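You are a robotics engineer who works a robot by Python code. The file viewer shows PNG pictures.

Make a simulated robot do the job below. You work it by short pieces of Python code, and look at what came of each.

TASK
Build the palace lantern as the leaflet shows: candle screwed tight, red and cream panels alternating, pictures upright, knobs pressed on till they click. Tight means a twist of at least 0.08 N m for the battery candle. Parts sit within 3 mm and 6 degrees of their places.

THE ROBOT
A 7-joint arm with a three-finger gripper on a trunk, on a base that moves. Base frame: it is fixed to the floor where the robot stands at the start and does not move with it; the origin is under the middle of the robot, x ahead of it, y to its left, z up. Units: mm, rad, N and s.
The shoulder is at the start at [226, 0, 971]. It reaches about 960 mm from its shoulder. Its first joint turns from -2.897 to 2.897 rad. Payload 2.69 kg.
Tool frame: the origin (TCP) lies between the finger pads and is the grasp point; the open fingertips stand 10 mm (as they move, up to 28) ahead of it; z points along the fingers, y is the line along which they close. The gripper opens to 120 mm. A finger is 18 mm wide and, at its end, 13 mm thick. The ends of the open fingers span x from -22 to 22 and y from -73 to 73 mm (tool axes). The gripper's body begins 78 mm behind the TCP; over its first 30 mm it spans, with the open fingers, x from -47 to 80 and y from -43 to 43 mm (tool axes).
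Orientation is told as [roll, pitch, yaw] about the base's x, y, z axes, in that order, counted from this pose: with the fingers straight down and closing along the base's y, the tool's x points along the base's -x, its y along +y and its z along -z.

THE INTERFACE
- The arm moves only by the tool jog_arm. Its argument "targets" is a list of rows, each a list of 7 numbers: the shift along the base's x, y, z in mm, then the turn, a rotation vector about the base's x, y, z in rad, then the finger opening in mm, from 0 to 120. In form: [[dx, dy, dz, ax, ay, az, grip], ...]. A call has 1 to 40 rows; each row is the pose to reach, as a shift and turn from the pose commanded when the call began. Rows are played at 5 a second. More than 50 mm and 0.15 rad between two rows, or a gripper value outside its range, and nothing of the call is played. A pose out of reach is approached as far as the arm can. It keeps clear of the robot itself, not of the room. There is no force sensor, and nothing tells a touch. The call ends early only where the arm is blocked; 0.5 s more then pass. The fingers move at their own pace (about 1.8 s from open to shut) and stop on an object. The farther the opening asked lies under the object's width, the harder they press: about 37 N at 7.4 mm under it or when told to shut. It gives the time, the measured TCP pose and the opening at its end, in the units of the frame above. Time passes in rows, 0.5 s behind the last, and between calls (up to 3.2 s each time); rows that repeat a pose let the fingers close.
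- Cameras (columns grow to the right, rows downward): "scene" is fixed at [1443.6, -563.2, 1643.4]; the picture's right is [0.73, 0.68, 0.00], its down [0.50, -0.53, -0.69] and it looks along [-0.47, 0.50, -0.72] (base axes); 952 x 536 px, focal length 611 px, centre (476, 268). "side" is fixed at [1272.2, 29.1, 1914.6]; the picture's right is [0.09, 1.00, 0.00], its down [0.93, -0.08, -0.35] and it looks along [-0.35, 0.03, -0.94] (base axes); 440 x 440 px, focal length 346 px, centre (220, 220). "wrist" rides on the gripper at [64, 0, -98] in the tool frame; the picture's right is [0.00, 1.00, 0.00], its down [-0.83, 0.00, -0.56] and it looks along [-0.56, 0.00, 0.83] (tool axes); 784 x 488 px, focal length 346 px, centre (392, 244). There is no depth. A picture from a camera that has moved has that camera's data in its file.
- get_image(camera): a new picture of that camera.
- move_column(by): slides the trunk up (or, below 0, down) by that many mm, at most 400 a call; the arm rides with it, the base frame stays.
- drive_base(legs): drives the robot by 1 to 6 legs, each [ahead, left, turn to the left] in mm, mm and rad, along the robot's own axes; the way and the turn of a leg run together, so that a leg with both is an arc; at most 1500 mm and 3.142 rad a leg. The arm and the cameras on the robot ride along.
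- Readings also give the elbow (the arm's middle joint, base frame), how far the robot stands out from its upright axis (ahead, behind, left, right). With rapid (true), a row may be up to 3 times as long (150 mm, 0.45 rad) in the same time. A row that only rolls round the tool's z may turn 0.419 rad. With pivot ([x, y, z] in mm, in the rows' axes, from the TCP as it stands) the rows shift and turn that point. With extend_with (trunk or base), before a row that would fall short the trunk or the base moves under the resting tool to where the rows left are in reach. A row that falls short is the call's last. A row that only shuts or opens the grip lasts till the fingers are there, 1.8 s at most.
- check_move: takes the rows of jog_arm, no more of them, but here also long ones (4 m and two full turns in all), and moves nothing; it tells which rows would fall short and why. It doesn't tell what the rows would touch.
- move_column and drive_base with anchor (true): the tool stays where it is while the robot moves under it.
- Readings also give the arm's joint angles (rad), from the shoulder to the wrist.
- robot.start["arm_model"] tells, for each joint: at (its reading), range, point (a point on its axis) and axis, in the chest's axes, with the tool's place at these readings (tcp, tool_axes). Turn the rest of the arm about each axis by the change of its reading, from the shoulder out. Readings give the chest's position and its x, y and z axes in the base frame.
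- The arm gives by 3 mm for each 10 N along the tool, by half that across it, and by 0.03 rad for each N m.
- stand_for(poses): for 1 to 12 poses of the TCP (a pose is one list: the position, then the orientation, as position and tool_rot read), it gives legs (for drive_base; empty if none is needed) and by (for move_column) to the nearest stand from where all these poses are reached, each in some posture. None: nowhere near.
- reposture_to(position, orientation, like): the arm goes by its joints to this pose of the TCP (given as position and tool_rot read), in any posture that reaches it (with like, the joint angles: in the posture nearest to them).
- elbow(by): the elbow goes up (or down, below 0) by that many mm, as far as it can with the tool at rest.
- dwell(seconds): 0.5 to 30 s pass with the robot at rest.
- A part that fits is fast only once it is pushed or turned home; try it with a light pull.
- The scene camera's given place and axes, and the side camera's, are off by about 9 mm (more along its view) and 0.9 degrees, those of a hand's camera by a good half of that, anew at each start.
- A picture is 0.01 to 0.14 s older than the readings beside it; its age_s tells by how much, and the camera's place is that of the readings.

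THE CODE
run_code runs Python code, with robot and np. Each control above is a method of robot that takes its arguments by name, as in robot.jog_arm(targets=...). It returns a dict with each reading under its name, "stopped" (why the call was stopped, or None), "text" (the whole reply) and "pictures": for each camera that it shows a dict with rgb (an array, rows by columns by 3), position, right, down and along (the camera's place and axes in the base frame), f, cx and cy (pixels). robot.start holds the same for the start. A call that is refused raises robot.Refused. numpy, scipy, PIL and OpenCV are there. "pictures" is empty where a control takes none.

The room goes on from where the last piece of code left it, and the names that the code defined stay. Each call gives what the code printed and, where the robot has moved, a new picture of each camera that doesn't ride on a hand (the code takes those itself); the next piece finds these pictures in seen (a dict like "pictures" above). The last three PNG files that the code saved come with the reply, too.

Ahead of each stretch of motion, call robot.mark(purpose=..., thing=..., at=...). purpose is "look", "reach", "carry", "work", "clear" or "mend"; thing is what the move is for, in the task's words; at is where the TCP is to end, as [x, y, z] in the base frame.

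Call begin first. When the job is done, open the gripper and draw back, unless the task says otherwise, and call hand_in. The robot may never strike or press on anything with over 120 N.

Request:
begin()

```text
The code runs in /workdir/runs/start0.
clock: 0.0
position: [480.1, -186.3, 980.4]
tool_rot: [0.0, 0.001, -0.001]
width: 119.9
joint angles: [1.749, 1.784, -0.934, 2.166, -1.004, 1.941, -2.545]
elbow: [194.3, -347.2, 1068.3]
trunk travel left (down, up): [-548.0, 65.0]
robot x, y, heading: [2.2, 1.4, -0.0]
stands out: [531.0, 306.0, 306.0, 422.0]
chest position: [126.2, 0.1, 971.2]
chest axes: [[1.0, 0.0, 0.0], [0.0, 1.0, 0.0], [0.0, 0.0, 1.0]]
at 0 s; pictures: scene, side
```

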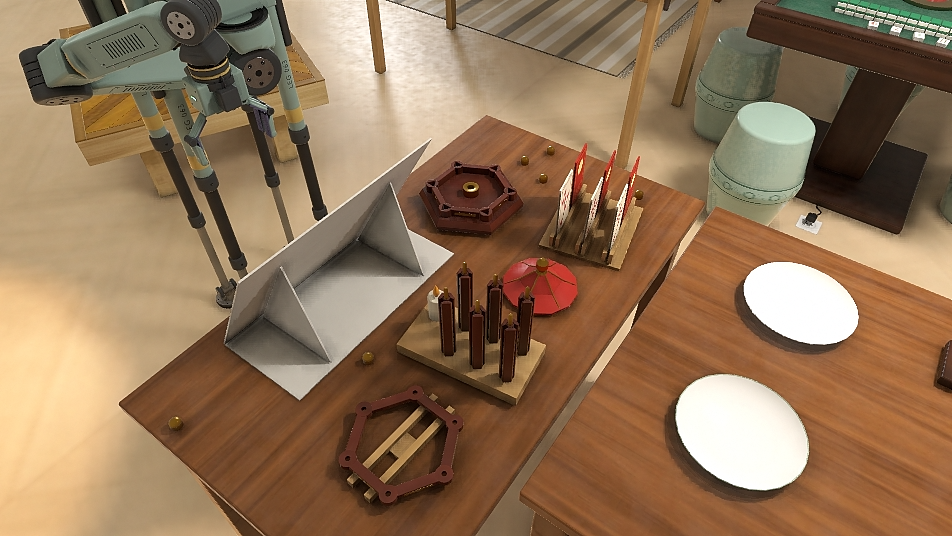

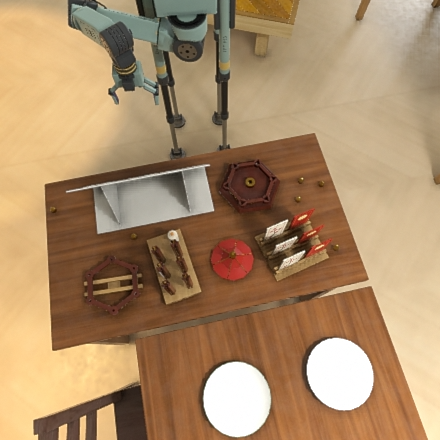

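```python
from PIL import Image
import cv2, json
print({k:v for k,v in robot.start.items() if k not in('pictures',)})
def save(p,name,scale=1,box=None):
    a=p['rgb'] if isinstance(p,dict) else p
    im=Image.fromarray(np.array(a).astype(np.uint8))
    if box: im=im.crop(box)
    if scale!=1: im=im.resize((int(im.width*scale),int(im.height*scale)),Image.LANCZOS)
    im.save(name)
r=robot.get_image(camera='wrist')
print(r.keys()); w=r['pictures']['wrist']
print({k:v for k,v in w.items() if k!='rgb'})
save(w,'w.png',2)
S0=robot.start['pictures']
for k in S0: print(k,{a:v for a,v in S0[k].items() if a!='rgb'})
save(S0['scene'],'s.png',3,(300,100,720,520))
save(S0['side'],'d.png',4,(30,120,380,360))
```

```text
{'stopped': None, 'text': 'clock: 0.0\nposition: [480.1, -186.3, 980.4]\ntool_rot: [0.0, 0.001, -0.001]\nwidth: 119.9\njoint angles: [1.749, 1.784, -0.934, 2.166, -1.004, 1.941, -2.545]\nelbow: [194.3, -347.2, 1068.3]\ntrunk travel left (down, up): [-548.0, 65.0]\nrobot x, y, heading: [2.2, 1.4, -0.0]\nstands out: [531.0, 306.0, 306.0, 422.0]\nchest position: [126.2, 0.1, 971.2]\nchest axes: [[1.0, 0.0, 0.0], [0.0, 1.0, 0.0], [0.0, 0.0, 1.0]]', 'clock': 0.0, 'position': [480.1, -186.3, 980.4], 'tool_rot': [0.0, 0.001, -0.001], 'width': 119.9, 'joint angles': [1.749, 1.784, -0.934, 2.166, -1.004, 1.941, -2.545], 'elbow': [194.3, -347.2, 1068.3], 'trunk travel left (down, up)': [-548.0, 65.0], 'robot x, y, heading': [2.2, 1.4, -0.0], 'stands out': [531.0, 306.0, 306.0, 422.0], 'chest position': [126.2, 0.1, 971.2], 'chest axes': [[1.0, 0.0, 0.0], [0.0, 1.0, 0.0], [0.0, 0.0, 1.0]], 'arm_model': {'at': [1.74934, 1.78408, -0.9341, 2.16665, -1.00287, 1.94133, -2.54434], 'range': [[-2.86234, 2.86234], [-1.15192, 2.16421], [-2.56563, 2.56563], [0.03491, 2.56563], [-2.86234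, 2.86234], [-2.00713, 2.00713], [-3.00197, 3.00197]], 'point': [[100.0, 0.0, 100.0], [100.0, 0.0, 0.0], [81.3, -103.9, 22.9], [66.2, -346.9, 96.7], [166.1, -315.0, 156.1], [354.8, -186.7, 244.8], [354.8, -186.7, 174.8]], 'axis': [[0.0, 0.0, -1.0], [-0.9841, 0.1776, 0.0], [-0.1735, -0.9618, 0.2117], [-0.5549, 0.2731, 0.7858], [0.7708, 0.5242, 0.3621], [-0.5624, 0.8269, 0.0], [0.0, 0.0001, -1.0]], 'slides': [False, False, False, False, False, False, False], 'tcp': [354.8, -186.6, 9.4], 'tool_axes': [[-1.0, 0.0, 0.0], [0.0, 1.0, 0.0001], [0.0, 0.0001, -1.0]]}}
dict_keys(['stopped', 'text', 'taken', 'pictures'])
{'position': array([ 416.8, -186.1, 1080. ]), 'right': array([-4.2e-03,  1.0e+00,  7.0e-04]), 'down': array([0.8309, 0.003 , 0.5564]), 'along': array([ 0.5564,  0.003 , -0.8309]), 'f': 345.6, 'cx': 392.0, 'cy': 244.0, 'age_s': 0.017}
scene {'position': array([1443.6, -563.2, 1643.4]), 'right': array([0.7293, 0.6842, 0.    ]), 'down': array([ 0.4952, -0.5278, -0.6901]), 'along': array([-0.4721,  0.5033, -0.7237]), 'f': 611.1, 'cx': 476.0, 'cy': 268.0, 'age_s': 0.018}
wrist {'position': array([ 416.8, -186.1, 1080. ]), 'right': array([-4.2e-03,  1.0e+00,  7.0e-04]), 'down': array([0.8309, 0.003 , 0.5564]), 'along': array([ 0.5564,  0.003 , -0.8309]), 'f': 345.6, 'cx': 392.0, 'cy': 244.0, 'age_s': 0.017}
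side {'position': array([1272.2,   29.1, 1914.6]), 'right': array([0.0875, 0.9962, 0.    ]), 'down': array([ 0.9343, -0.0821, -0.3469]), 'along': array([-0.3456,  0.0304, -0.9379]), 'f': 346.4, 'cx': 220.0, 'cy': 220.0, 'age_s': 0.018}
at 0 s; pictures: w.png, s.png, d.png
```

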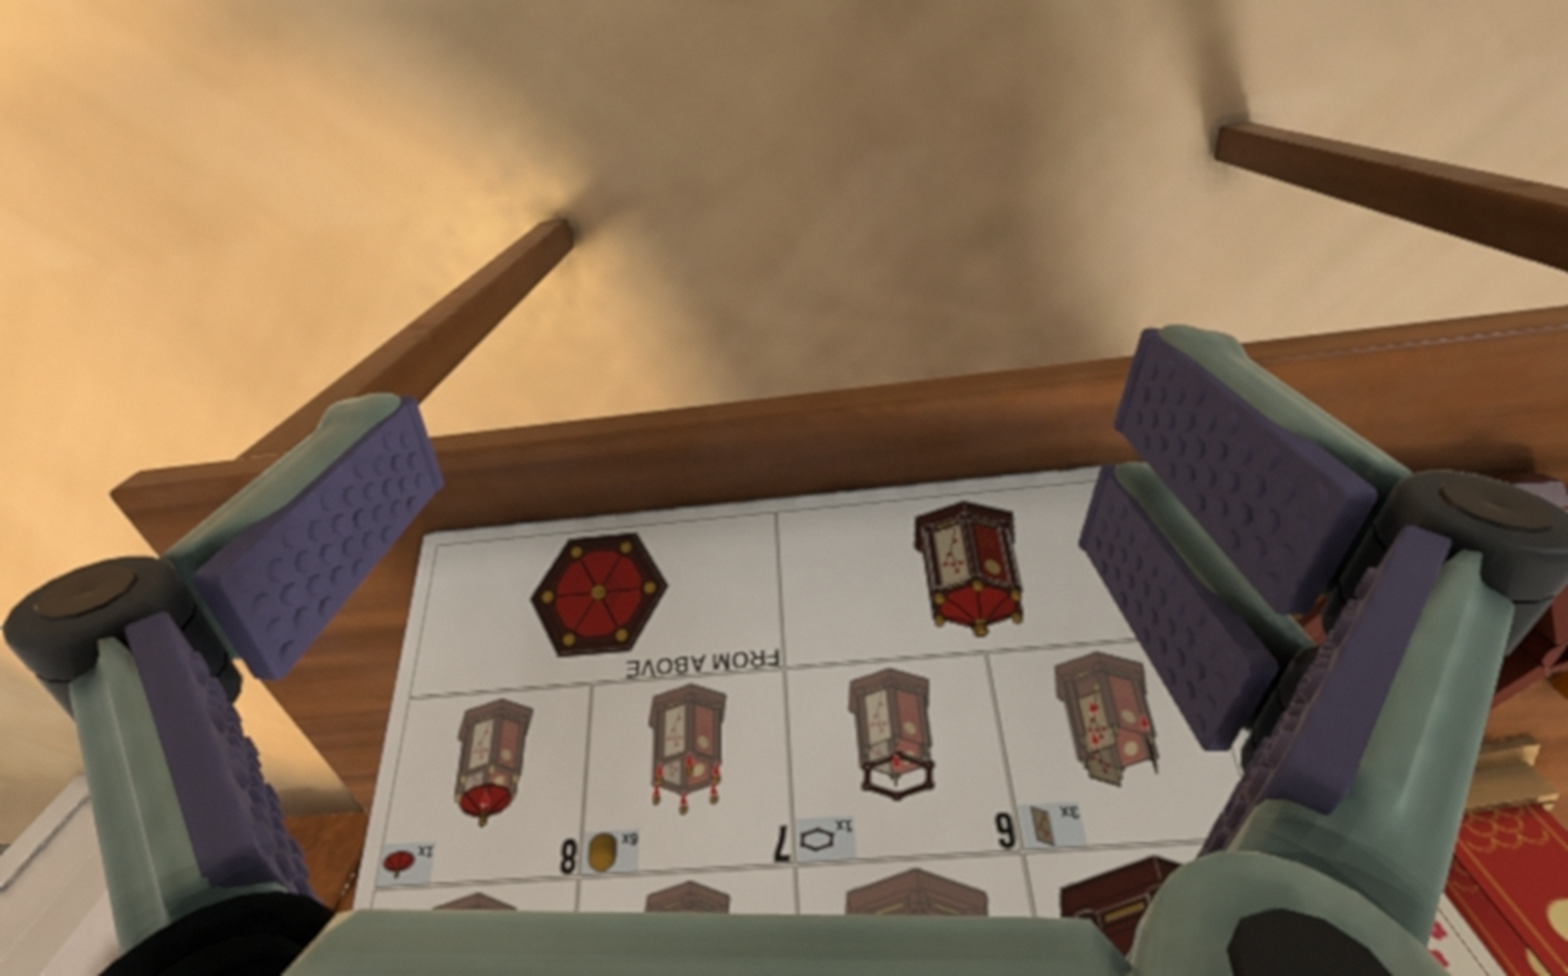

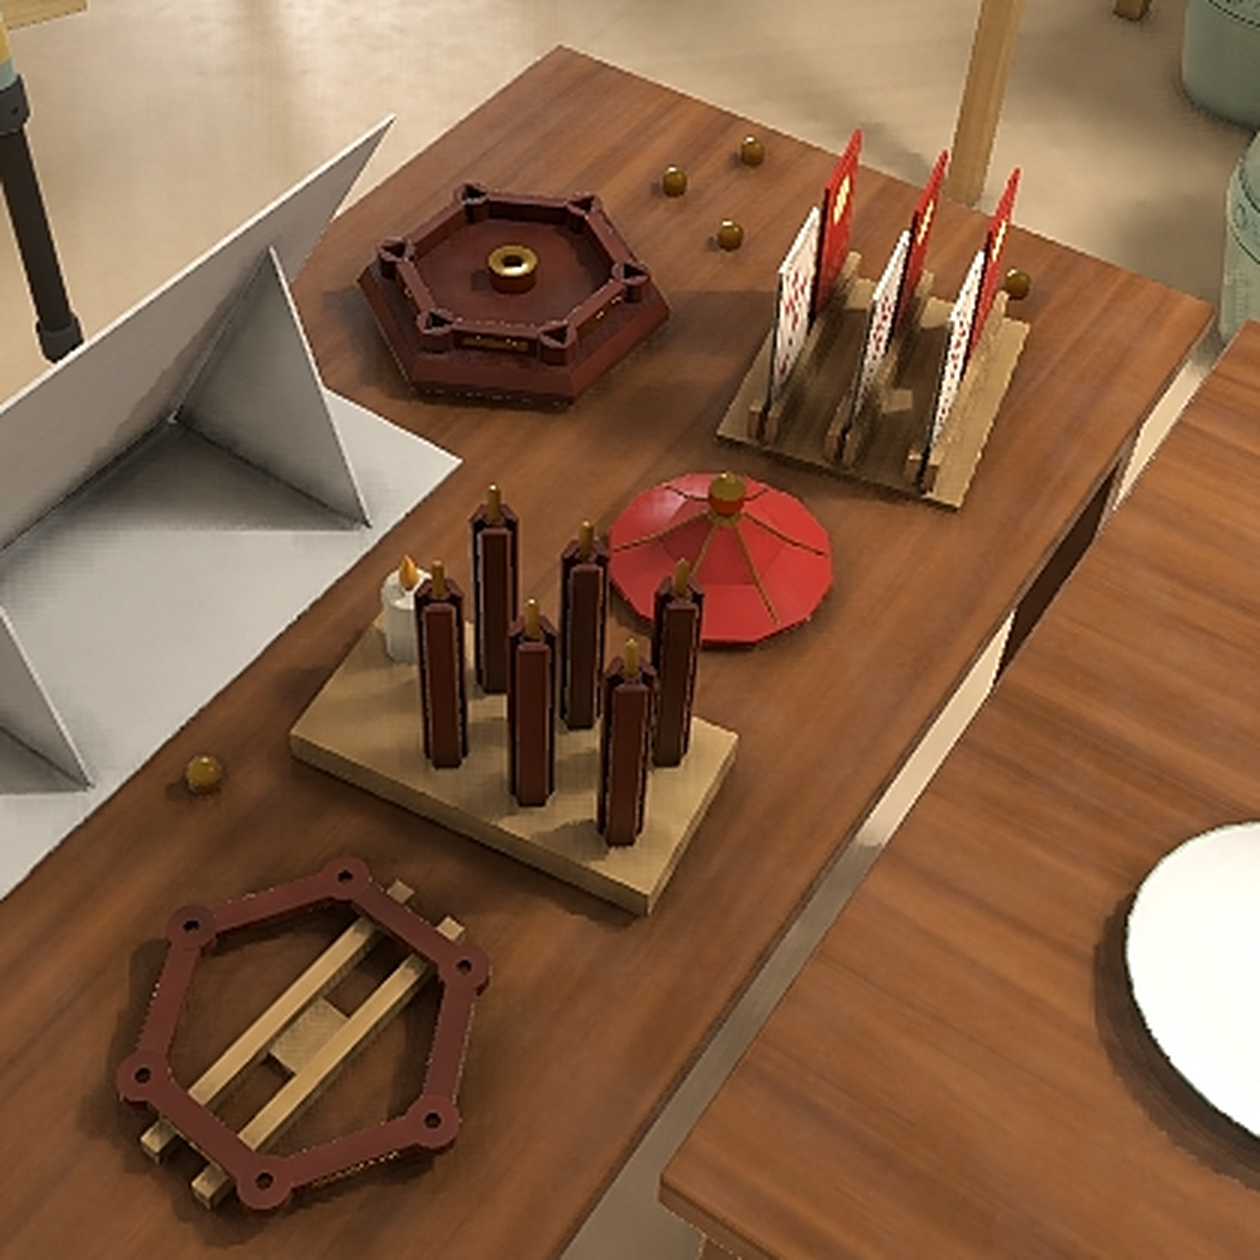

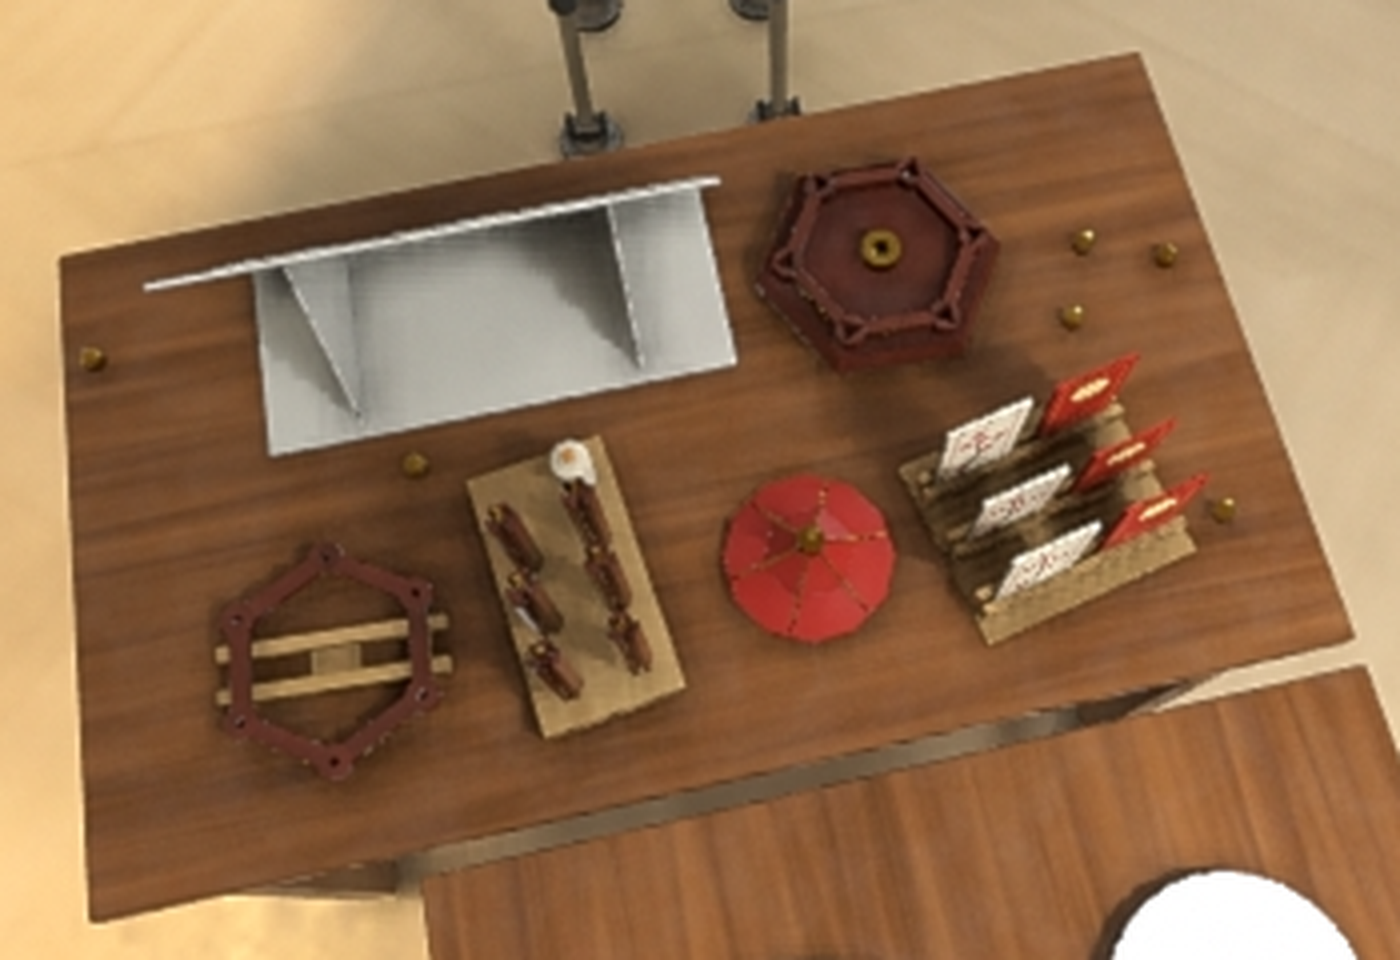

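```python
from scipy.spatial.transform import Rotation as Rot
np.set_printoptions(precision=1,suppress=True,linewidth=150)
def ray(c,u,v):
    d=np.array(c['along'])+np.array(c['right'])*(u-c['cx'])/c['f']+np.array(c['down'])*(v-c['cy'])/c['f']
    return np.array(c['position'],float),d/np.linalg.norm(d)
def onz(c,u,v,z):
    o,d=ray(c,u,v); return o+d*(z-o[2])/d[2]
def proj(c,P):
    q=np.array(P,float)-np.array(c['position'])
    z=q@np.array(c['along'])
    return np.stack([c['cx']+c['f']*(q@np.array(c['right']))/z,c['cy']+c['f']*(q@np.array(c['down']))/z],-1)
def tri(obs):
    A=np.zeros((3,3));b=np.zeros(3);L=[]
    for c,u,v in obs:
        o,d=ray(c,u,v);M=np.eye(3)-np.outer(d,d);A+=M;b+=M@o;L.append((M,o))
    p=np.linalg.solve(A,b)
    return p,np.array([np.linalg.norm(M@(p-o)) for M,o in L])
sc,sd=S0['scene'],S0['side']
def T(n,a,b):
    p,e=tri([(sc,300+a[0]/3,100+a[1]/3),(sd,30+b[0]/4,120+b[1]/4)]);print(n,p,e);return p
T('tc1',(560,45),(1139,53));T('tc2',(1213,306),(1353,636))
print(tri([(sc,119,404),(sd,45,184.3)]))
T('socket',(513,261),(881,247))
T('k1',(674,181),(1084,241));T('k2',(751,151),(1165,254));T('k3',(729,235),(1071,317));T('k4',(1017,283),(1224,509));T('k5',(203,774),(415,464))
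print('k6',tri([(sc,175.5,423.5),(sd,30+92/4,120+359/4)]))
T('roofknob',(727,490),(811,539))
T('flame',(408,570),(568,460))
T('leafL',(394,118),(720,180))
T('ring',(345,876),(327,555));T('ring',(464,966),(417,593));T('ring',(433,1121),(424,695));T('ring',(264,1181),(335,763));T('ring',(142,1075),(240,722));T('ring',(191,925),(238,621))
T('redtop',(859,130),(1138,354));T('redtop3',(1018,168),(1208,476))
T('post',(631,642),(535,648))
T('blk',(738,735),(685,686));T('blk',(648,897),(544,738));T('blk',(291,733),(467,483))
w0=w
im=Image.fromarray(w['rgb']).rotate(180).crop((160,20,620,280)).resize((1840,1040),Image.LANCZOS);im.save('w.png')
```

```text
tc1 [521.7 463.5 769.6] [2.7 2.7]
tc2 [1101.1  539.3  766.2] [0.5 0.5]
(array([ 638.3, -576.1,  743.1]), array([2.8, 2.8]))
socket [730.  183.6 811.8] [1.4 1.4]
k1 [722.7 374.6 775.8] [1.2 1.2]
k2 [743.2 445.4 777.5] [1.1 1.1]
k3 [797.4 350.1 776.6] [0.9 0.9]
k4 [986.6 450.8 776.6] [0.6 0.6]
k5 [ 880.3 -238.5  762.9] [0.5 0.5]
k6 (array([ 752.3, -530.2,  758.1]), array([2.1, 2.1]))
roofknob [995.   94.6 830.9] [0.1 0.1]
flame [914.7 -96.5 849.8] [3.1 3.1]
leafL [ 768.7   43.3 1021.8] [1.4 1.4]
ring [1010.9 -271.8  861.6] [28.7 28.7]
ring [1032.6 -225.9  753.5] [39.9 39.9]
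ring [1068.6 -257.7  627.9] [10.4 10.4]
ring [1089.9 -343.6  685.8] [33.9 33.9]
ring [1069.5 -378.8  829.6] [35.8 35.8]
ring [1030.3 -342.9  891.8] [6. 6.]
redtop [889.8 359.1 911.5] [0.5 0.5]
redtop3 [994.1 393.  914. ] [0.1 0.1]
post [1087.3 -111.8  945.3] [1.8 1.8]
blk [1096.3  -16.   782.1] [0.8 0.8]
blk [1127.  -131.7  778.2] [0.8 0.8]
blk [ 906.3 -190.7  779.3] [1. 1.]
at 0 s; pictures: w.png
```

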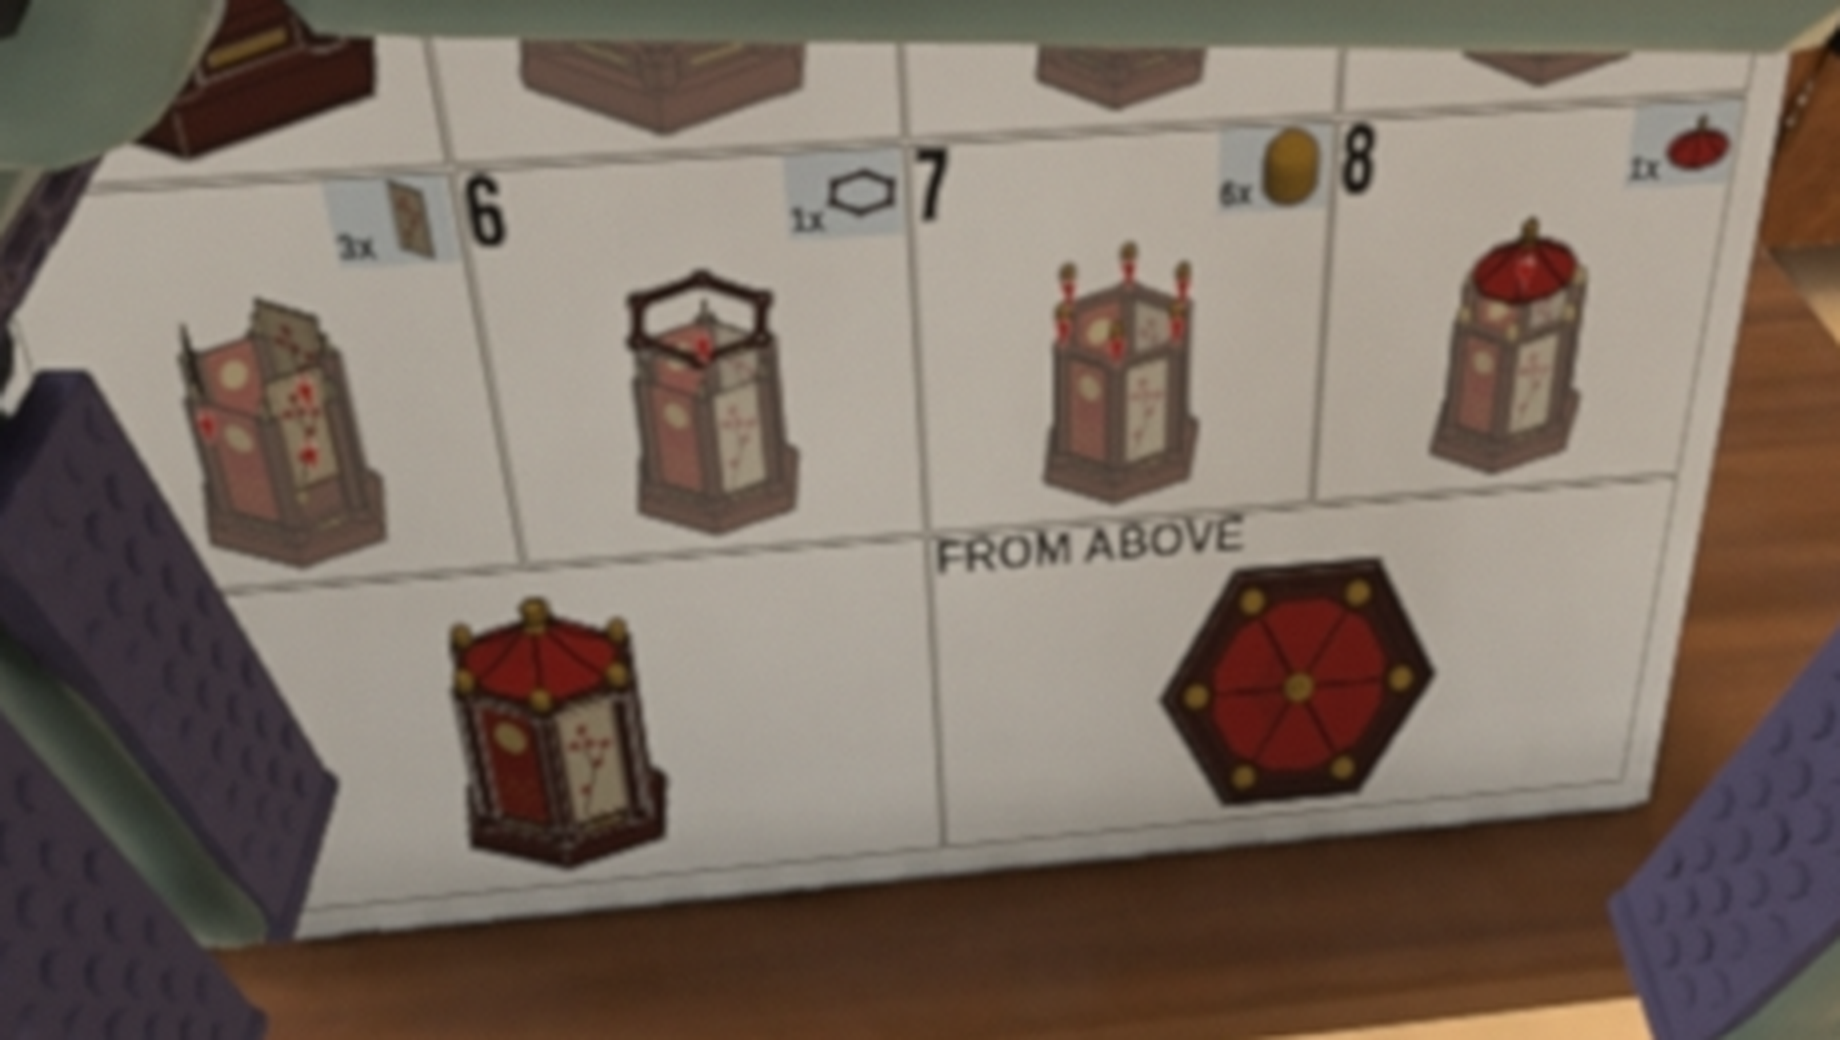

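```python
R0=np.diag([-1.,1,-1])
def rpy2R(rpy): return Rot.from_euler('xyz',rpy).as_matrix()@R0
def R2rpy(R): return Rot.from_matrix(R@R0.T).as_euler('xyz')
class St: pass
G=St(); G.p=np.array([480.6,-186.4,980.5]); G.R=R0.copy(); G.grip=120.; G.last=robot.start
def upd(r):
    G.last=r; G.mp=np.array(r['position']); G.mR=rpy2R(r['tool_rot']); G.w=r['width']
    return r
upd(robot.start)
def rep(r=None):
    r=r or G.last
    e=Rot.from_matrix(G.mR@G.R.T).as_rotvec()
    print('t',r['clock'],'pos',r['position'],'rot',r['tool_rot'],'w',r['width'],'meas-cmd',np.round(G.mp-G.p,1),'[%.3f %.3f %.3f]'%tuple(e),'q',r['joint angles'],'elb',r['elbow'],'stop',r['stopped'])
def mkrows(way,step=40,astep=0.13):
    # way: list of (p,R,grip[,step]) ; straight pieces
    rows=[];p0,Ra,g0=G.p,G.R,G.grip
    for wp in way:
        p1=np.array(wp[0],float) if wp[0] is not None else p0
        R1=wp[1] if wp[1] is not None else Ra
        g1=wp[2] if wp[2] is not None else g0
        st=wp[3] if len(wp)>3 else step
        rv=Rot.from_matrix(R1@Ra.T).as_rotvec()
        n=max(1,int(np.ceil(np.linalg.norm(p1-p0)/st)),int(np.ceil(np.linalg.norm(rv)/astep)))
        for i in range(1,n+1):
            s=i/n
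            rows.append((p0+(p1-p0)*s,Rot.from_rotvec(rv*s).as_matrix()@Ra,g0+(g1-g0)*s))
        p0,Ra,g0=p1,R1,g1
    return rows
def rel(rows): return [[*map(float,p-G.p),*map(float,Rot.from_matrix(R@G.R.T).as_rotvec()),float(g)] for p,R,g in rows]
def play(rows,quiet=False,**kw):
    while rows:
        ch,rows=rows[:40],rows[40:]
        r=robot.jog_arm(targets=rel(ch),**kw)
        G.p,G.R,G.grip=ch[-1][0].copy(),ch[-1][1].copy(),ch[-1][2]
        upd(r)
        if r['stopped']:
            print('STOPPED',r['text']); break
    if not quiet: rep()
    return r
def go(way,step=40,astep=0.13,**kw): return play(mkrows(way,step,astep),**kw)
PICS=[]
def snap(name=None,scale=2):
    p=robot.get_image(camera='wrist')['pictures']['wrist']
    p=dict(p);p['tp']=G.mp.copy();p['tR']=G.mR.copy();p['cp']=G.p.copy();p['cR']=G.R.copy();p['w']=G.w
    PICS.append(p)
    if name: save(p,name,scale)
    print('pic',len(PICS)-1); return p
w0=dict(w0);w0['tp']=G.mp.copy();w0['tR']=G.mR.copy();w0['cp']=G.p.copy();w0['cR']=G.R.copy();w0['w']=120;PICS.append(w0)
for uv in [(177,153),(222,150),(179,120),(218,118)]: print(onz(sd,*uv,0))
print(robot.stand_for(poses=[[730,183,820,0,0,0],[915,-96,820,0,0,0],[1087,-112,900,0,0,0],[994,393,900,0,0,0],[730,183,1100,0,0,0]]))
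robot.mark(purpose='look',thing='leaflet',at=[570,-150,1135])
r=go([([570,-150,1135],None,None)])
print(r['text']); print(r['pictures'].keys())
p=snap()
Image.fromarray(p['rgb']).rotate(180).resize((1568,976),Image.LANCZOS).save('w.png')
```

```text
[  91.1 -141.     0. ]
[ 94.3 145.5   0. ]
[-157.7 -116.7    0. ]
[-150.9  140.9    0. ]
{'stopped': None, 'text': 'legs: [[300.0, 0.0, 0.0]]\nby: 0.0', 'legs': [[300.0, 0.0, 0.0]], 'by': 0.0, 'pictures': {}}
t 1.1 pos [529.1, -167.5, 1062.8] rot [0.0, 0.003, -0.001] w 119.9 meas-cmd [-40.9 -17.5 -72.2] [0.000 0.003 -0.001] q [1.574, 1.957, -0.901, 1.897, -0.929, 2.011, -2.536] elb [251.4, -327.3, 1128.1] stop None
clock: 1.1
position: [529.1, -167.5, 1062.8]
tool_rot: [0.0, 0.003, -0.001]
width: 119.9
joint angles: [1.574, 1.957, -0.901, 1.897, -0.929, 2.011, -2.536]
elbow: [251.4, -327.3, 1128.1]
out of reach, approached as far as the arm can: row 3 (row 3: the arm would meet the robot's body; short by 12.0 mm and 0.0 rad)
joints allow a turn about the tool's z of: [0.0, -0.349]
trunk travel left (down, up): [-548.0, 65.0]
robot x, y, heading: [2.2, 1.4, -0.0]
stands out: [580.0, 306.0, 306.0, 401.0]
chest position: [126.0, 0.0, 971.0]
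chest axes: [[1.0, -0.0001, 0.0002], [0.0001, 1.0, 0.0001], [-0.0002, -0.0001, 1.0]]
dict_keys([])
pic 1
at 1 s; pictures: scene, side, w.png
```

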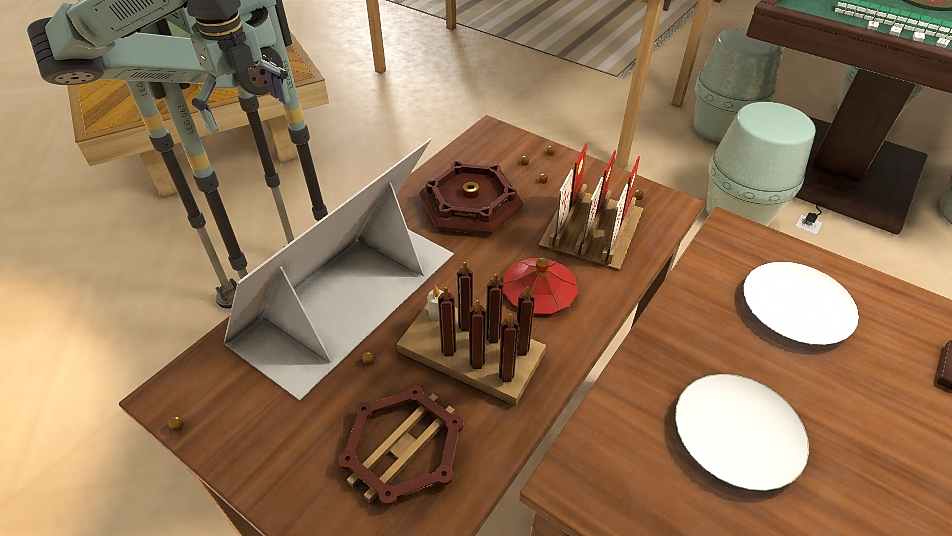

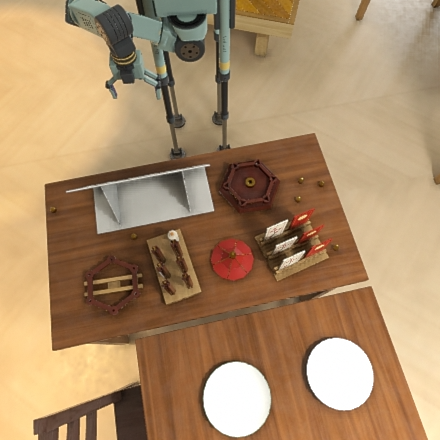

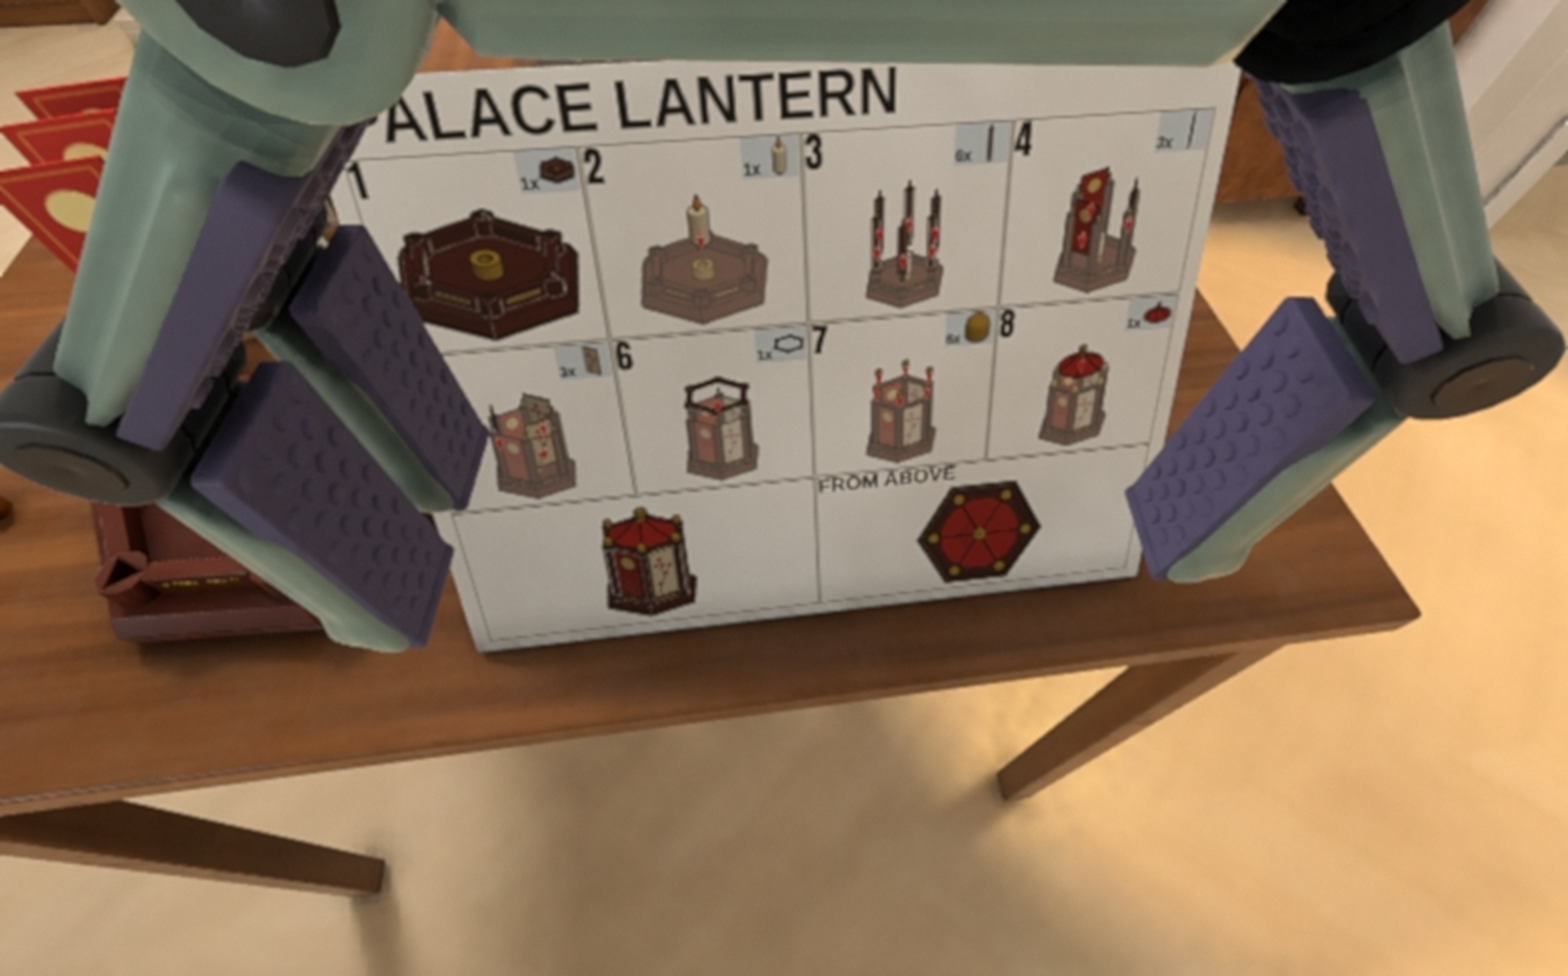

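```python
G.p=G.mp.copy()
im=Image.fromarray(PICS[1]['rgb']).rotate(180)
im.crop((170,60,410,180)).resize((1680,840),Image.BICUBIC).save('a.png')
im.crop((390,45,620,165)).resize((1610,840),Image.BICUBIC).save('b.png')
AM=robot.start['arm_model']
qa=np.array(AM['at']);qr=np.array(AM['range']);PT=np.array(AM['point']);AX=np.array(AM['axis']);AX/=np.linalg.norm(AX,axis=1)[:,None]
def fk(q):
    R=np.eye(3);t=np.zeros(3);pts=[];axs=[]
    for i in range(7):
        pts.append(R@PT[i]+t);axs.append(R@AX[i])
        Ri=Rot.from_rotvec(AX[i]*(q[i]-qa[i])).as_matrix()
        t=t+R@(PT[i]-Ri@PT[i]);R=R@Ri
    return R@np.array(AM['tcp'])+t,R@np.array(AM['tool_axes']).T,np.array(pts),np.array(axs)
p,R,pts,axs=fk(G.last['joint angles']);print(p+G.last['chest position'],pts+G.last['chest position'])
p,R,pts,axs=fk(np.zeros(7));print(p,R,pts,axs)
for uv in [(240,326),(568,288)]: print(onz(PICS[1],783-uv[0],487-uv[1],755))
print(onz(PICS[1],783-710,487-307,755),onz(PICS[1],783-0,487-401,755))
print(tri([(PICS[0],55,247),(PICS[1],783-710,487-307),(sc,119,404)]))
```

```text
[ 528.8 -167.9 1063.3] [[ 226.     0.  1071. ]
 [ 226.     0.   971. ]
 [ 225.7 -100.1 1011.7]
 [ 252.6 -325.3 1126.9]
 [ 347.2 -294.2 1194.8]
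 [ 529.4 -167.9 1298.7]
 [ 529.2 -167.9 1228.7]]
[  99.9    0.2 -955.4] [[-1.  0. -0.]
 [ 0.  1. -0.]
 [ 0. -0. -1.]] [[ 100.     0.   100. ]
 [ 100.     0.     0. ]
 [ 100.     0.  -108. ]
 [ 135.2    0.  -360. ]
 [  99.9    0.1 -475.2]
 [  99.9    0.1 -720. ]
 [  99.9    0.1 -790. ]] [[ 0.  0. -1.]
 [-0. -1.  0.]
 [ 0.  0. -1.]
 [-0. -1. -0.]
 [ 0.  0. -1.]
 [-0. -1. -0.]
 [-0. -0. -1.]]
[613.5  17.9 755. ]
[ 666.9 -397.4  755. ]
[ 641.3 -569.3  755. ] [527.9 257.9 755. ]
(array([ 643.2, -575.7,  749.9]), array([1.2, 1.1, 2.3]))
at 1 s; pictures: a.png, b.png
```

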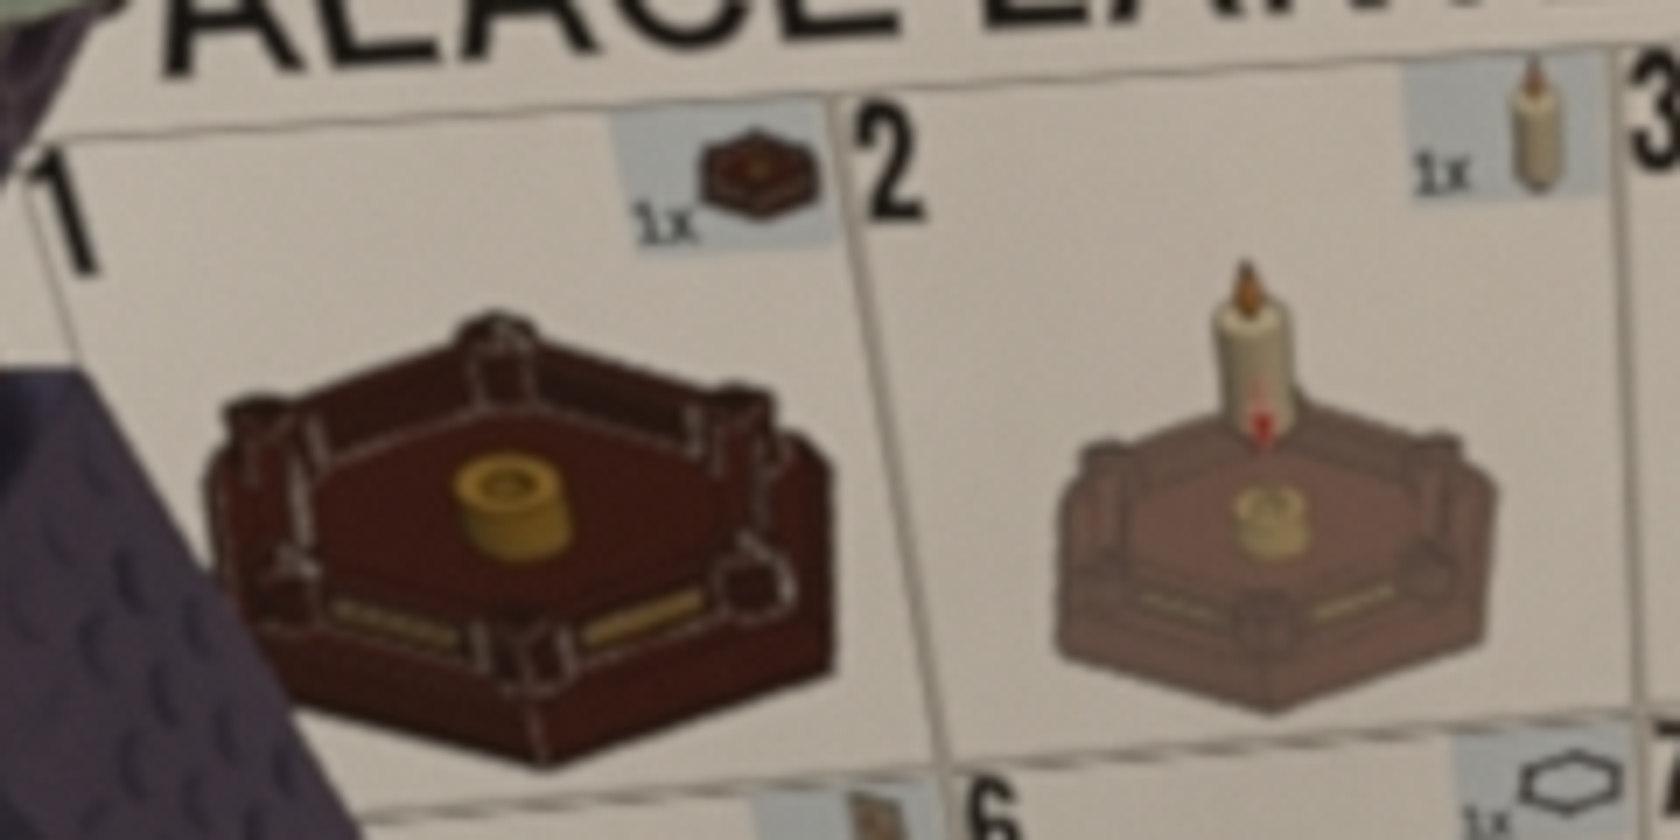

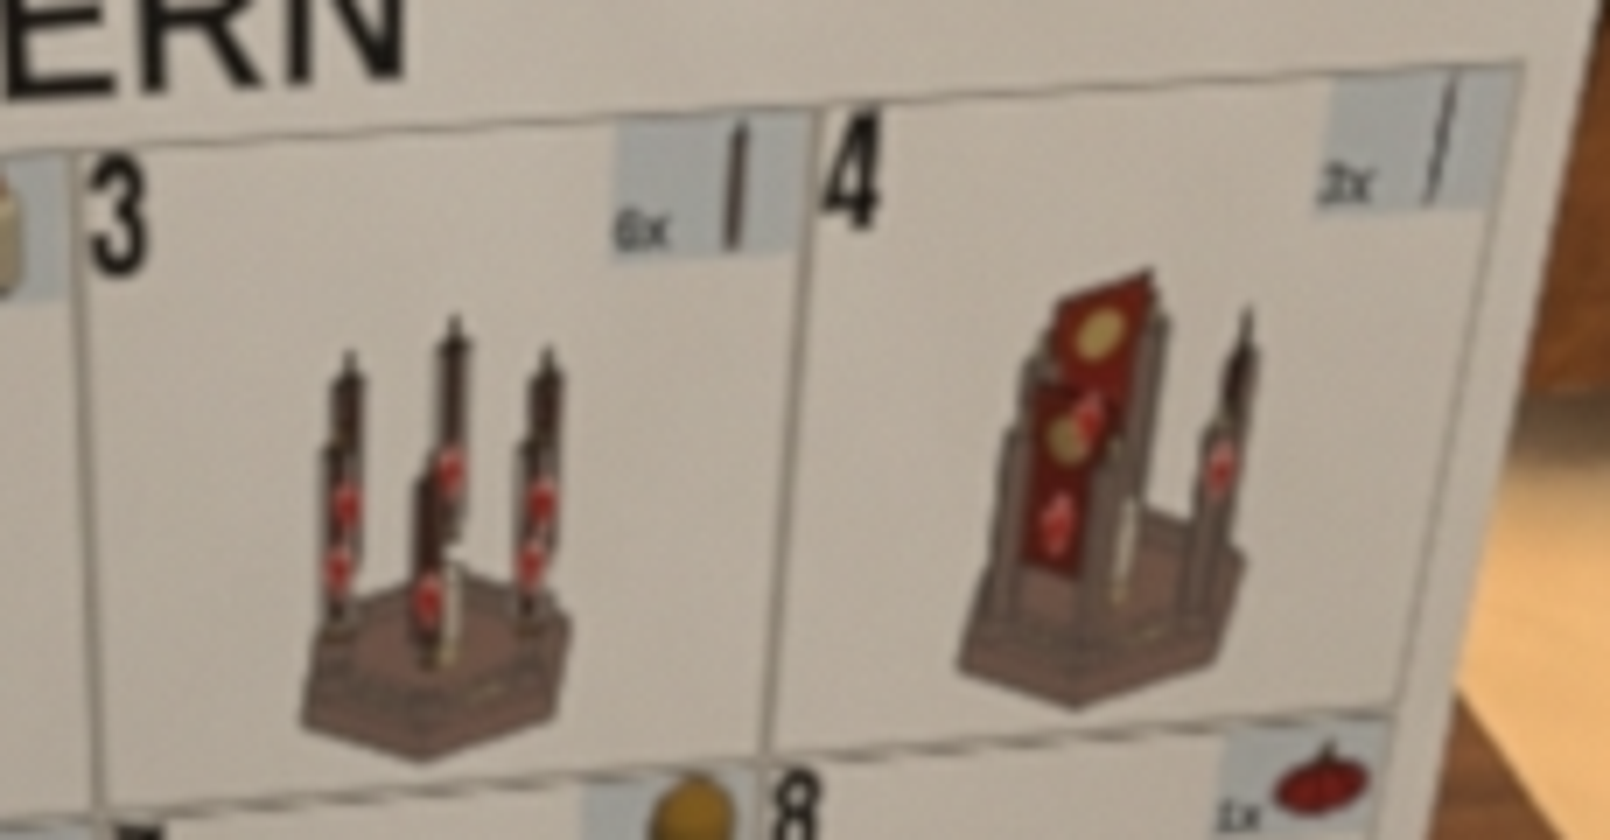

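```python
def Rz(a): return Rot.from_rotvec([0,0,a]).as_matrix()
def Ry(a): return Rot.from_rotvec([0,a,0]).as_matrix()
def Rx(a): return Rot.from_rotvec([a,0,0]).as_matrix()
D=np.pi/180
def TR(yaw,pitch=0): return Rz(yaw*D)@Ry(pitch*D)@R0
def ik(p,R,q0,chest,head=0.,elb=None,it=60):
    Rc=Rz(head);p=Rc.T@(np.array(p)-chest);R=Rc.T@R
    q=np.array(q0,float)
    for k in range(it):
        t,Rt,pts,axs=fk(q)
        e=np.r_[(p-t)/300,Rot.from_matrix(R@Rt.T).as_rotvec()]
        J=np.vstack([np.cross(axs,t-pts).T/300,axs.T])
        if elb is not None:
            Je=np.zeros(7);Je[:3]=np.cross(axs[:3],pts[3]-pts[:3])[:,2]/300
            J=np.vstack([J,0.1*Je]);e=np.r_[e,0.1*(elb-chest[2]-pts[3][2])/300]
        if np.linalg.norm(e)<1e-4: break
        dq=J.T@np.linalg.solve(J@J.T+1e-4*np.eye(len(e)),e)
        qn=q+dq;fr=(qn>qr[:,0])&(qn<qr[:,1])
        if not fr.all():
            dfix=np.where(fr,0,np.clip(qn,qr[:,0],qr[:,1])-q)
            J2=J*fr;dq=dfix+J2.T@np.linalg.solve(J2@J2.T+1e-4*np.eye(len(e)),e-J@dfix)
        dq*=min(1,0.3/np.abs(dq).max())
        q=np.clip(q+dq,qr[:,0],qr[:,1])
    t,Rt,pts,axs=fk(q)
    return q,np.linalg.norm(p-t)+300*np.linalg.norm(Rot.from_matrix(R@Rt.T).as_rotvec()),pts@Rc.T+chest
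q0=np.array(G.last['joint angles'])
tg={'lan_lo':(730,183,830),'lan_hi':(730,183,1090),'lan_hi_near':(660,183,1090),'candle':(915,-96,815),'postfar':(1087,-112,900),'postfar_hi':(1087,-112,1020),'panel_hi':(990,370,1060),'ring':(1000,-300,770),'k4':(987,451,765)}
for bx,by in [(150,0),(190,0),(230,0),(190,80)]:
    ch=np.array([124+bx,by,1031.]);print(bx,by)
    for n,p in tg.items():
        out=[]
        for e in (1120,1220):
            q,err,pts=ik(p,TR(0),q0,ch,elb=e)
            out.append('%s err %.0f elb %s'%(np.array2string(q,precision=2),err,np.round(pts[3])))
        print('  ',n,' | '.join(out))
```

```text
150 0
   lan_lo [ 0.61  1.82 -1.61  2.16 -1.38  1.4  -1.61] err 0 elb [ 680. -171. 1120.] | [ 0.56  2.15 -1.8   2.16 -1.17  1.09 -1.71] err 0 elb [ 651. -135. 1220.]
   lan_hi [ 0.5   1.88 -1.    1.82 -1.09  2.01 -1.61] err 1 elb [ 685. -135. 1158.] | [ 0.62  2.08 -1.13  1.82 -0.95  1.81 -1.74] err 0 elb [ 642. -152. 1220.]
   lan_hi_near [ 0.49  1.86 -0.9   2.   -0.98  2.01 -1.4 ] err 1 elb [ 686. -135. 1155.] | [ 0.65  2.07 -1.    2.   -0.87  1.8  -1.56] err 0 elb [ 636. -162. 1220.]
   candle [ 0.96  1.84 -1.79  1.61 -1.3   1.35 -2.55] err 0 elb [ 603. -265. 1120.] | [ 0.8   2.16 -2.2   1.61 -0.89  1.04 -2.72] err 0 elb [ 611. -202. 1215.]
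   postfar [ 0.43  1.67 -1.39  0.51 -1.68  1.72 -3.  ] err 40 elb [ 713. -118. 1075.] | [ 0.33  2.03 -2.57  0.73 -0.57  1.35 -3.  ] err 52 elb [ 699.  -89. 1163.]
   postfar_hi [ 0.4   1.91 -1.69  0.4  -1.32  1.78 -3.  ] err 70 elb [ 702. -100. 1147.] | [ 0.22  2.01 -2.57  0.33 -0.54  1.71 -3.  ] err 88 elb [ 708.  -56. 1159.]
   panel_hi [-0.53  2.09 -0.3   0.08 -2.86  2.01 -2.58] err 189 elb [ 623.  159. 1239.] | [-0.44  2.08 -2.57  0.33 -0.5   1.8  -2.5 ] err 54 elb [ 663.  159. 1180.]
   ring [ 0.96  1.57 -1.65  0.96 -1.56  1.48 -3.  ] err 78 elb [ 608. -275. 1029.] | [ 0.68  2.01 -2.57  1.14 -0.78  0.97 -3.  ] err 89 elb [ 649. -199. 1156.]
   k4 [-0.59  1.59 -2.57  0.14 -0.58  1.43 -2.47] err 41 elb [ 662.  218. 1008.] | [-0.54  1.68 -2.57  0.36 -0.59  1.34 -2.41] err 43 elb [ 675.  201. 1042.]
190 0
   lan_lo [ 0.62  1.82 -1.58  2.27 -1.39  1.4  -1.51] err 0 elb [ 718. -175. 1120.] | [ 0.59  2.14 -1.75  2.27 -1.21  1.09 -1.6 ] err 0 elb [ 688. -141. 1220.]
   lan_hi [ 0.5   1.87 -0.94  1.93 -1.03  2.01 -1.49] err 1 elb [ 725. -137. 1156.] | [ 0.64  2.07 -1.06  1.93 -0.9   1.81 -1.64] err 0 elb [ 678. -159. 1220.]
   lan_hi_near [ 0.46  1.85 -0.84  2.08 -0.91  2.01 -1.26] err 1 elb [ 730. -128. 1153.] | [ 0.65  2.06 -0.93  2.08 -0.81  1.8  -1.45] err 0 elb [ 676. -163. 1220.]
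   candle [ 1.06  1.84 -1.74  1.77 -1.34  1.35 -2.48] err 0 elb [ 616. -287. 1120.] | [ 0.93  2.16 -2.09  1.77 -1.    1.03 -2.62] err 0 elb [ 623. -228. 1218.]
   postfar [ 0.56  1.85 -1.84  0.8  -1.19  1.58 -2.93] err 0 elb [ 728. -156. 1120.] | [ 0.41  2.16 -2.57  1.   -0.53  1.25 -3.  ] err 36 elb [ 710. -109. 1208.]
   postfar_hi [ 0.46  1.88 -1.51  0.54 -1.45  1.86 -3.  ] err 19 elb [ 736. -122. 1143.] | [ 0.31  2.16 -2.57  0.65 -0.51  1.6  -3.  ] err 57 elb [ 720.  -77. 1208.]
   panel_hi [-0.51  1.88 -1.19  0.13 -1.91  2.01 -2.51] err 60 elb [ 694.  194. 1152.] | [-0.42  2.15 -2.54  0.51 -0.5   1.71 -2.44] err 20 elb [ 694.  148. 1205.]
   ring [ 1.05  1.69 -1.83  1.11 -1.37  1.38 -3.  ] err 63 elb [ 623. -293. 1065.] | [ 0.79  2.16 -2.57  1.42 -0.77  0.85 -3.  ] err 91 elb [ 650. -209. 1208.]
   k4 [-0.59  1.65 -2.57  0.29 -0.58  1.4  -2.4 ] err 8 elb [ 704.  216. 1030.] | [-0.55  1.7  -2.57  0.41 -0.59  1.34 -2.36] err 12 elb [ 711.  206. 1050.]
230 0
   lan_lo [ 0.62  1.82 -1.56  2.38 -1.39  1.4  -1.39] err 0 elb [ 759. -174. 1120.] | [ 0.6   2.14 -1.69  2.38 -1.23  1.09 -1.48] err 0 elb [ 727. -144. 1220.]
   lan_hi [ 0.49  1.86 -0.89  2.02 -0.96  2.01 -1.37] err 1 elb [ 766. -134. 1154.] | [ 0.65  2.07 -0.99  2.02 -0.85  1.8  -1.53] err 0 elb [ 716. -163. 1220.]
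   lan_hi_near [ 0.41  1.84 -0.78  2.16 -0.85  2.01 -1.11] err 1 elb [ 776. -113. 1151.] | [ 0.63  2.06 -0.86  2.15 -0.76  1.8  -1.33] err 0 elb [ 719. -158. 1220.]
   candle [ 1.15  1.83 -1.71  1.92 -1.37  1.36 -2.42] err 0 elb [ 628. -305. 1120.] | [ 1.05  2.16 -1.99  1.92 -1.08  1.03 -2.54] err 0 elb [ 635. -250. 1220.]
   postfar [ 0.73  1.83 -1.69  1.1  -1.28  1.59 -2.79] err 0 elb [ 738. -206. 1120.] | [ 0.54  2.16 -2.4   1.1  -0.63  1.28 -3.  ] err 0 elb [ 734. -141. 1211.]
   postfar_hi [ 0.62  1.79 -1.25  0.89 -1.6   1.96 -2.85] err 0 elb [ 758. -175. 1120.] | [ 0.58  2.16 -2.09  0.89 -0.8   1.61 -2.98] err 0 elb [ 729. -143. 1218.]
   panel_hi [-0.26  1.86 -1.23  0.68 -1.65  2.01 -2.17] err 0 elb [ 776.  120. 1145.] | [-0.3   2.16 -2.16  0.67 -0.77  1.72 -2.29] err 0 elb [ 741.  120. 1216.]
   ring [ 1.12  1.7  -1.81  1.28 -1.39  1.37 -3.  ] err 7 elb [ 641. -307. 1068.] | [ 0.82  2.16 -2.57  1.47 -0.79  0.84 -3.  ] err 69 elb [ 682. -218. 1208.]
   k4 [-0.51  1.83 -2.57  0.73 -0.59  1.22 -2.24] err 1 elb [ 755.  189. 1096.] | [-0.5   1.85 -2.57  0.75 -0.6   1.21 -2.23] err 3 elb [ 756.  187. 1100.]
190 80
   lan_lo [ 0.89  1.82 -1.56  2.38 -1.39  1.4  -1.67] err 0 elb [ 662. -168. 1120.] | [ 0.87  2.14 -1.69  2.38 -1.23  1.09 -1.75] err 0 elb [ 639. -131. 1220.]
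   lan_hi [ 0.75  1.86 -0.89  2.02 -0.96  2.01 -1.64] err 1 elb [ 680. -132. 1154.] | [ 0.92  2.07 -0.99  2.02 -0.85  1.8  -1.81] err 0 elb [ 623. -146. 1220.]
   lan_hi_near [ 0.75  1.84 -0.76  2.18 -0.83  2.01 -1.43] err 1 elb [ 680. -134. 1151.] | [ 0.97  2.06 -0.84  2.17 -0.74  1.79 -1.65] err 0 elb [ 609. -159. 1220.]
   candle [ 1.16  1.84 -1.77  1.69 -1.32  1.35 -2.67] err 0 elb [ 585. -226. 1120.] | [ 1.02  2.16 -2.14  1.69 -0.95  1.03 -2.83] err 0 elb [ 602. -167. 1217.]
   postfar [ 0.68  1.74 -1.59  0.73 -1.44  1.66 -3.  ] err 44 elb [ 712. -115. 1091.] | [ 0.48  2.13 -2.57  0.95 -0.6   1.25 -3.  ] err 71 elb [ 708.  -52. 1195.]
   postfar_hi [ 0.63  1.76 -1.12  0.64 -1.81  1.93 -3.  ] err 77 elb [ 716. -101. 1114.] | [ 0.64  1.82 -1.36  0.61 -1.57  1.88 -3.  ] err 81 elb [ 713. -101. 1126.]
   panel_hi [-0.09  1.86 -1.23  0.74 -1.62  2.01 -2.27] err 0 elb [ 752.  143. 1144.] | [-0.12  2.16 -2.07  0.74 -0.83  1.72 -2.38] err 0 elb [ 716.  146. 1218.]
   ring [ 1.17  1.68 -1.81  1.01 -1.42  1.37 -3.  ] err 184 elb [ 584. -238. 1062.] | [ 0.81  2.03 -2.57  1.23 -0.87  0.9  -3.  ] err 118 elb [ 658. -151. 1165.]
   k4 [-0.34  1.89 -2.57  0.87 -0.6   1.16 -2.33] err 0 elb [ 738.  216. 1118.] | [-0.34  1.9  -2.57  0.88 -0.6   1.15 -2.32] err 2 elb [ 738.  215. 1120.]
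at 1 s; pictures: none, as the robot has not moved
```

```python
def sync(r):
    upd(r);G.p=G.mp.copy();G.R=G.mR.copy();print(r['text']);return r
robot.mark(purpose='reach',thing='battery candle',at=[759,-168,1123])
sync(robot.move_column(by=60))
sync(robot.drive_base(legs=[[230,0,0]]))
p=snap('w.png')
```

```text
clock: 2.4
position: [528.6, -168.3, 1123.7]
tool_rot: [0.0, 0.001, -0.001]
width: 119.9
joint angles: [1.574, 1.96, -0.899, 1.894, -0.929, 2.011, -2.536]
elbow: [249.8, -323.7, 1186.3]
trunk travel left (down, up): [-608.0, 5.0]
robot x, y, heading: [2.2, 1.4, -0.0]
stands out: [580.0, 306.0, 306.0, 400.0]
chest position: [126.2, -0.5, 1030.2]
chest axes: [[1.0, 0.0, -0.0002], [0.0, 1.0, 0.0], [0.0002, 0.0, 1.0]]
clock: 4.4
position: [758.8, -168.1, 1122.5]
tool_rot: [0.0, 0.001, -0.001]
width: 119.9
joint angles: [1.574, 1.96, -0.899, 1.894, -0.927, 2.011, -2.536]
elbow: [480.7, -326.9, 1184.2]
trunk travel left (down, up): [-606.0, 7.0]
robot x, y, heading: [227.0, -3.1, -0.002]
stands out: [581.0, 306.0, 306.0, 400.0]
chest position: [356.0, -0.5, 1029.5]
chest axes: [[1.0, 0.0001, -0.0005], [-0.0001, 1.0, 0.0], [0.0005, 0.0, 1.0]]
pic 2
at 4 s; pictures: scene, side, w.png
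```

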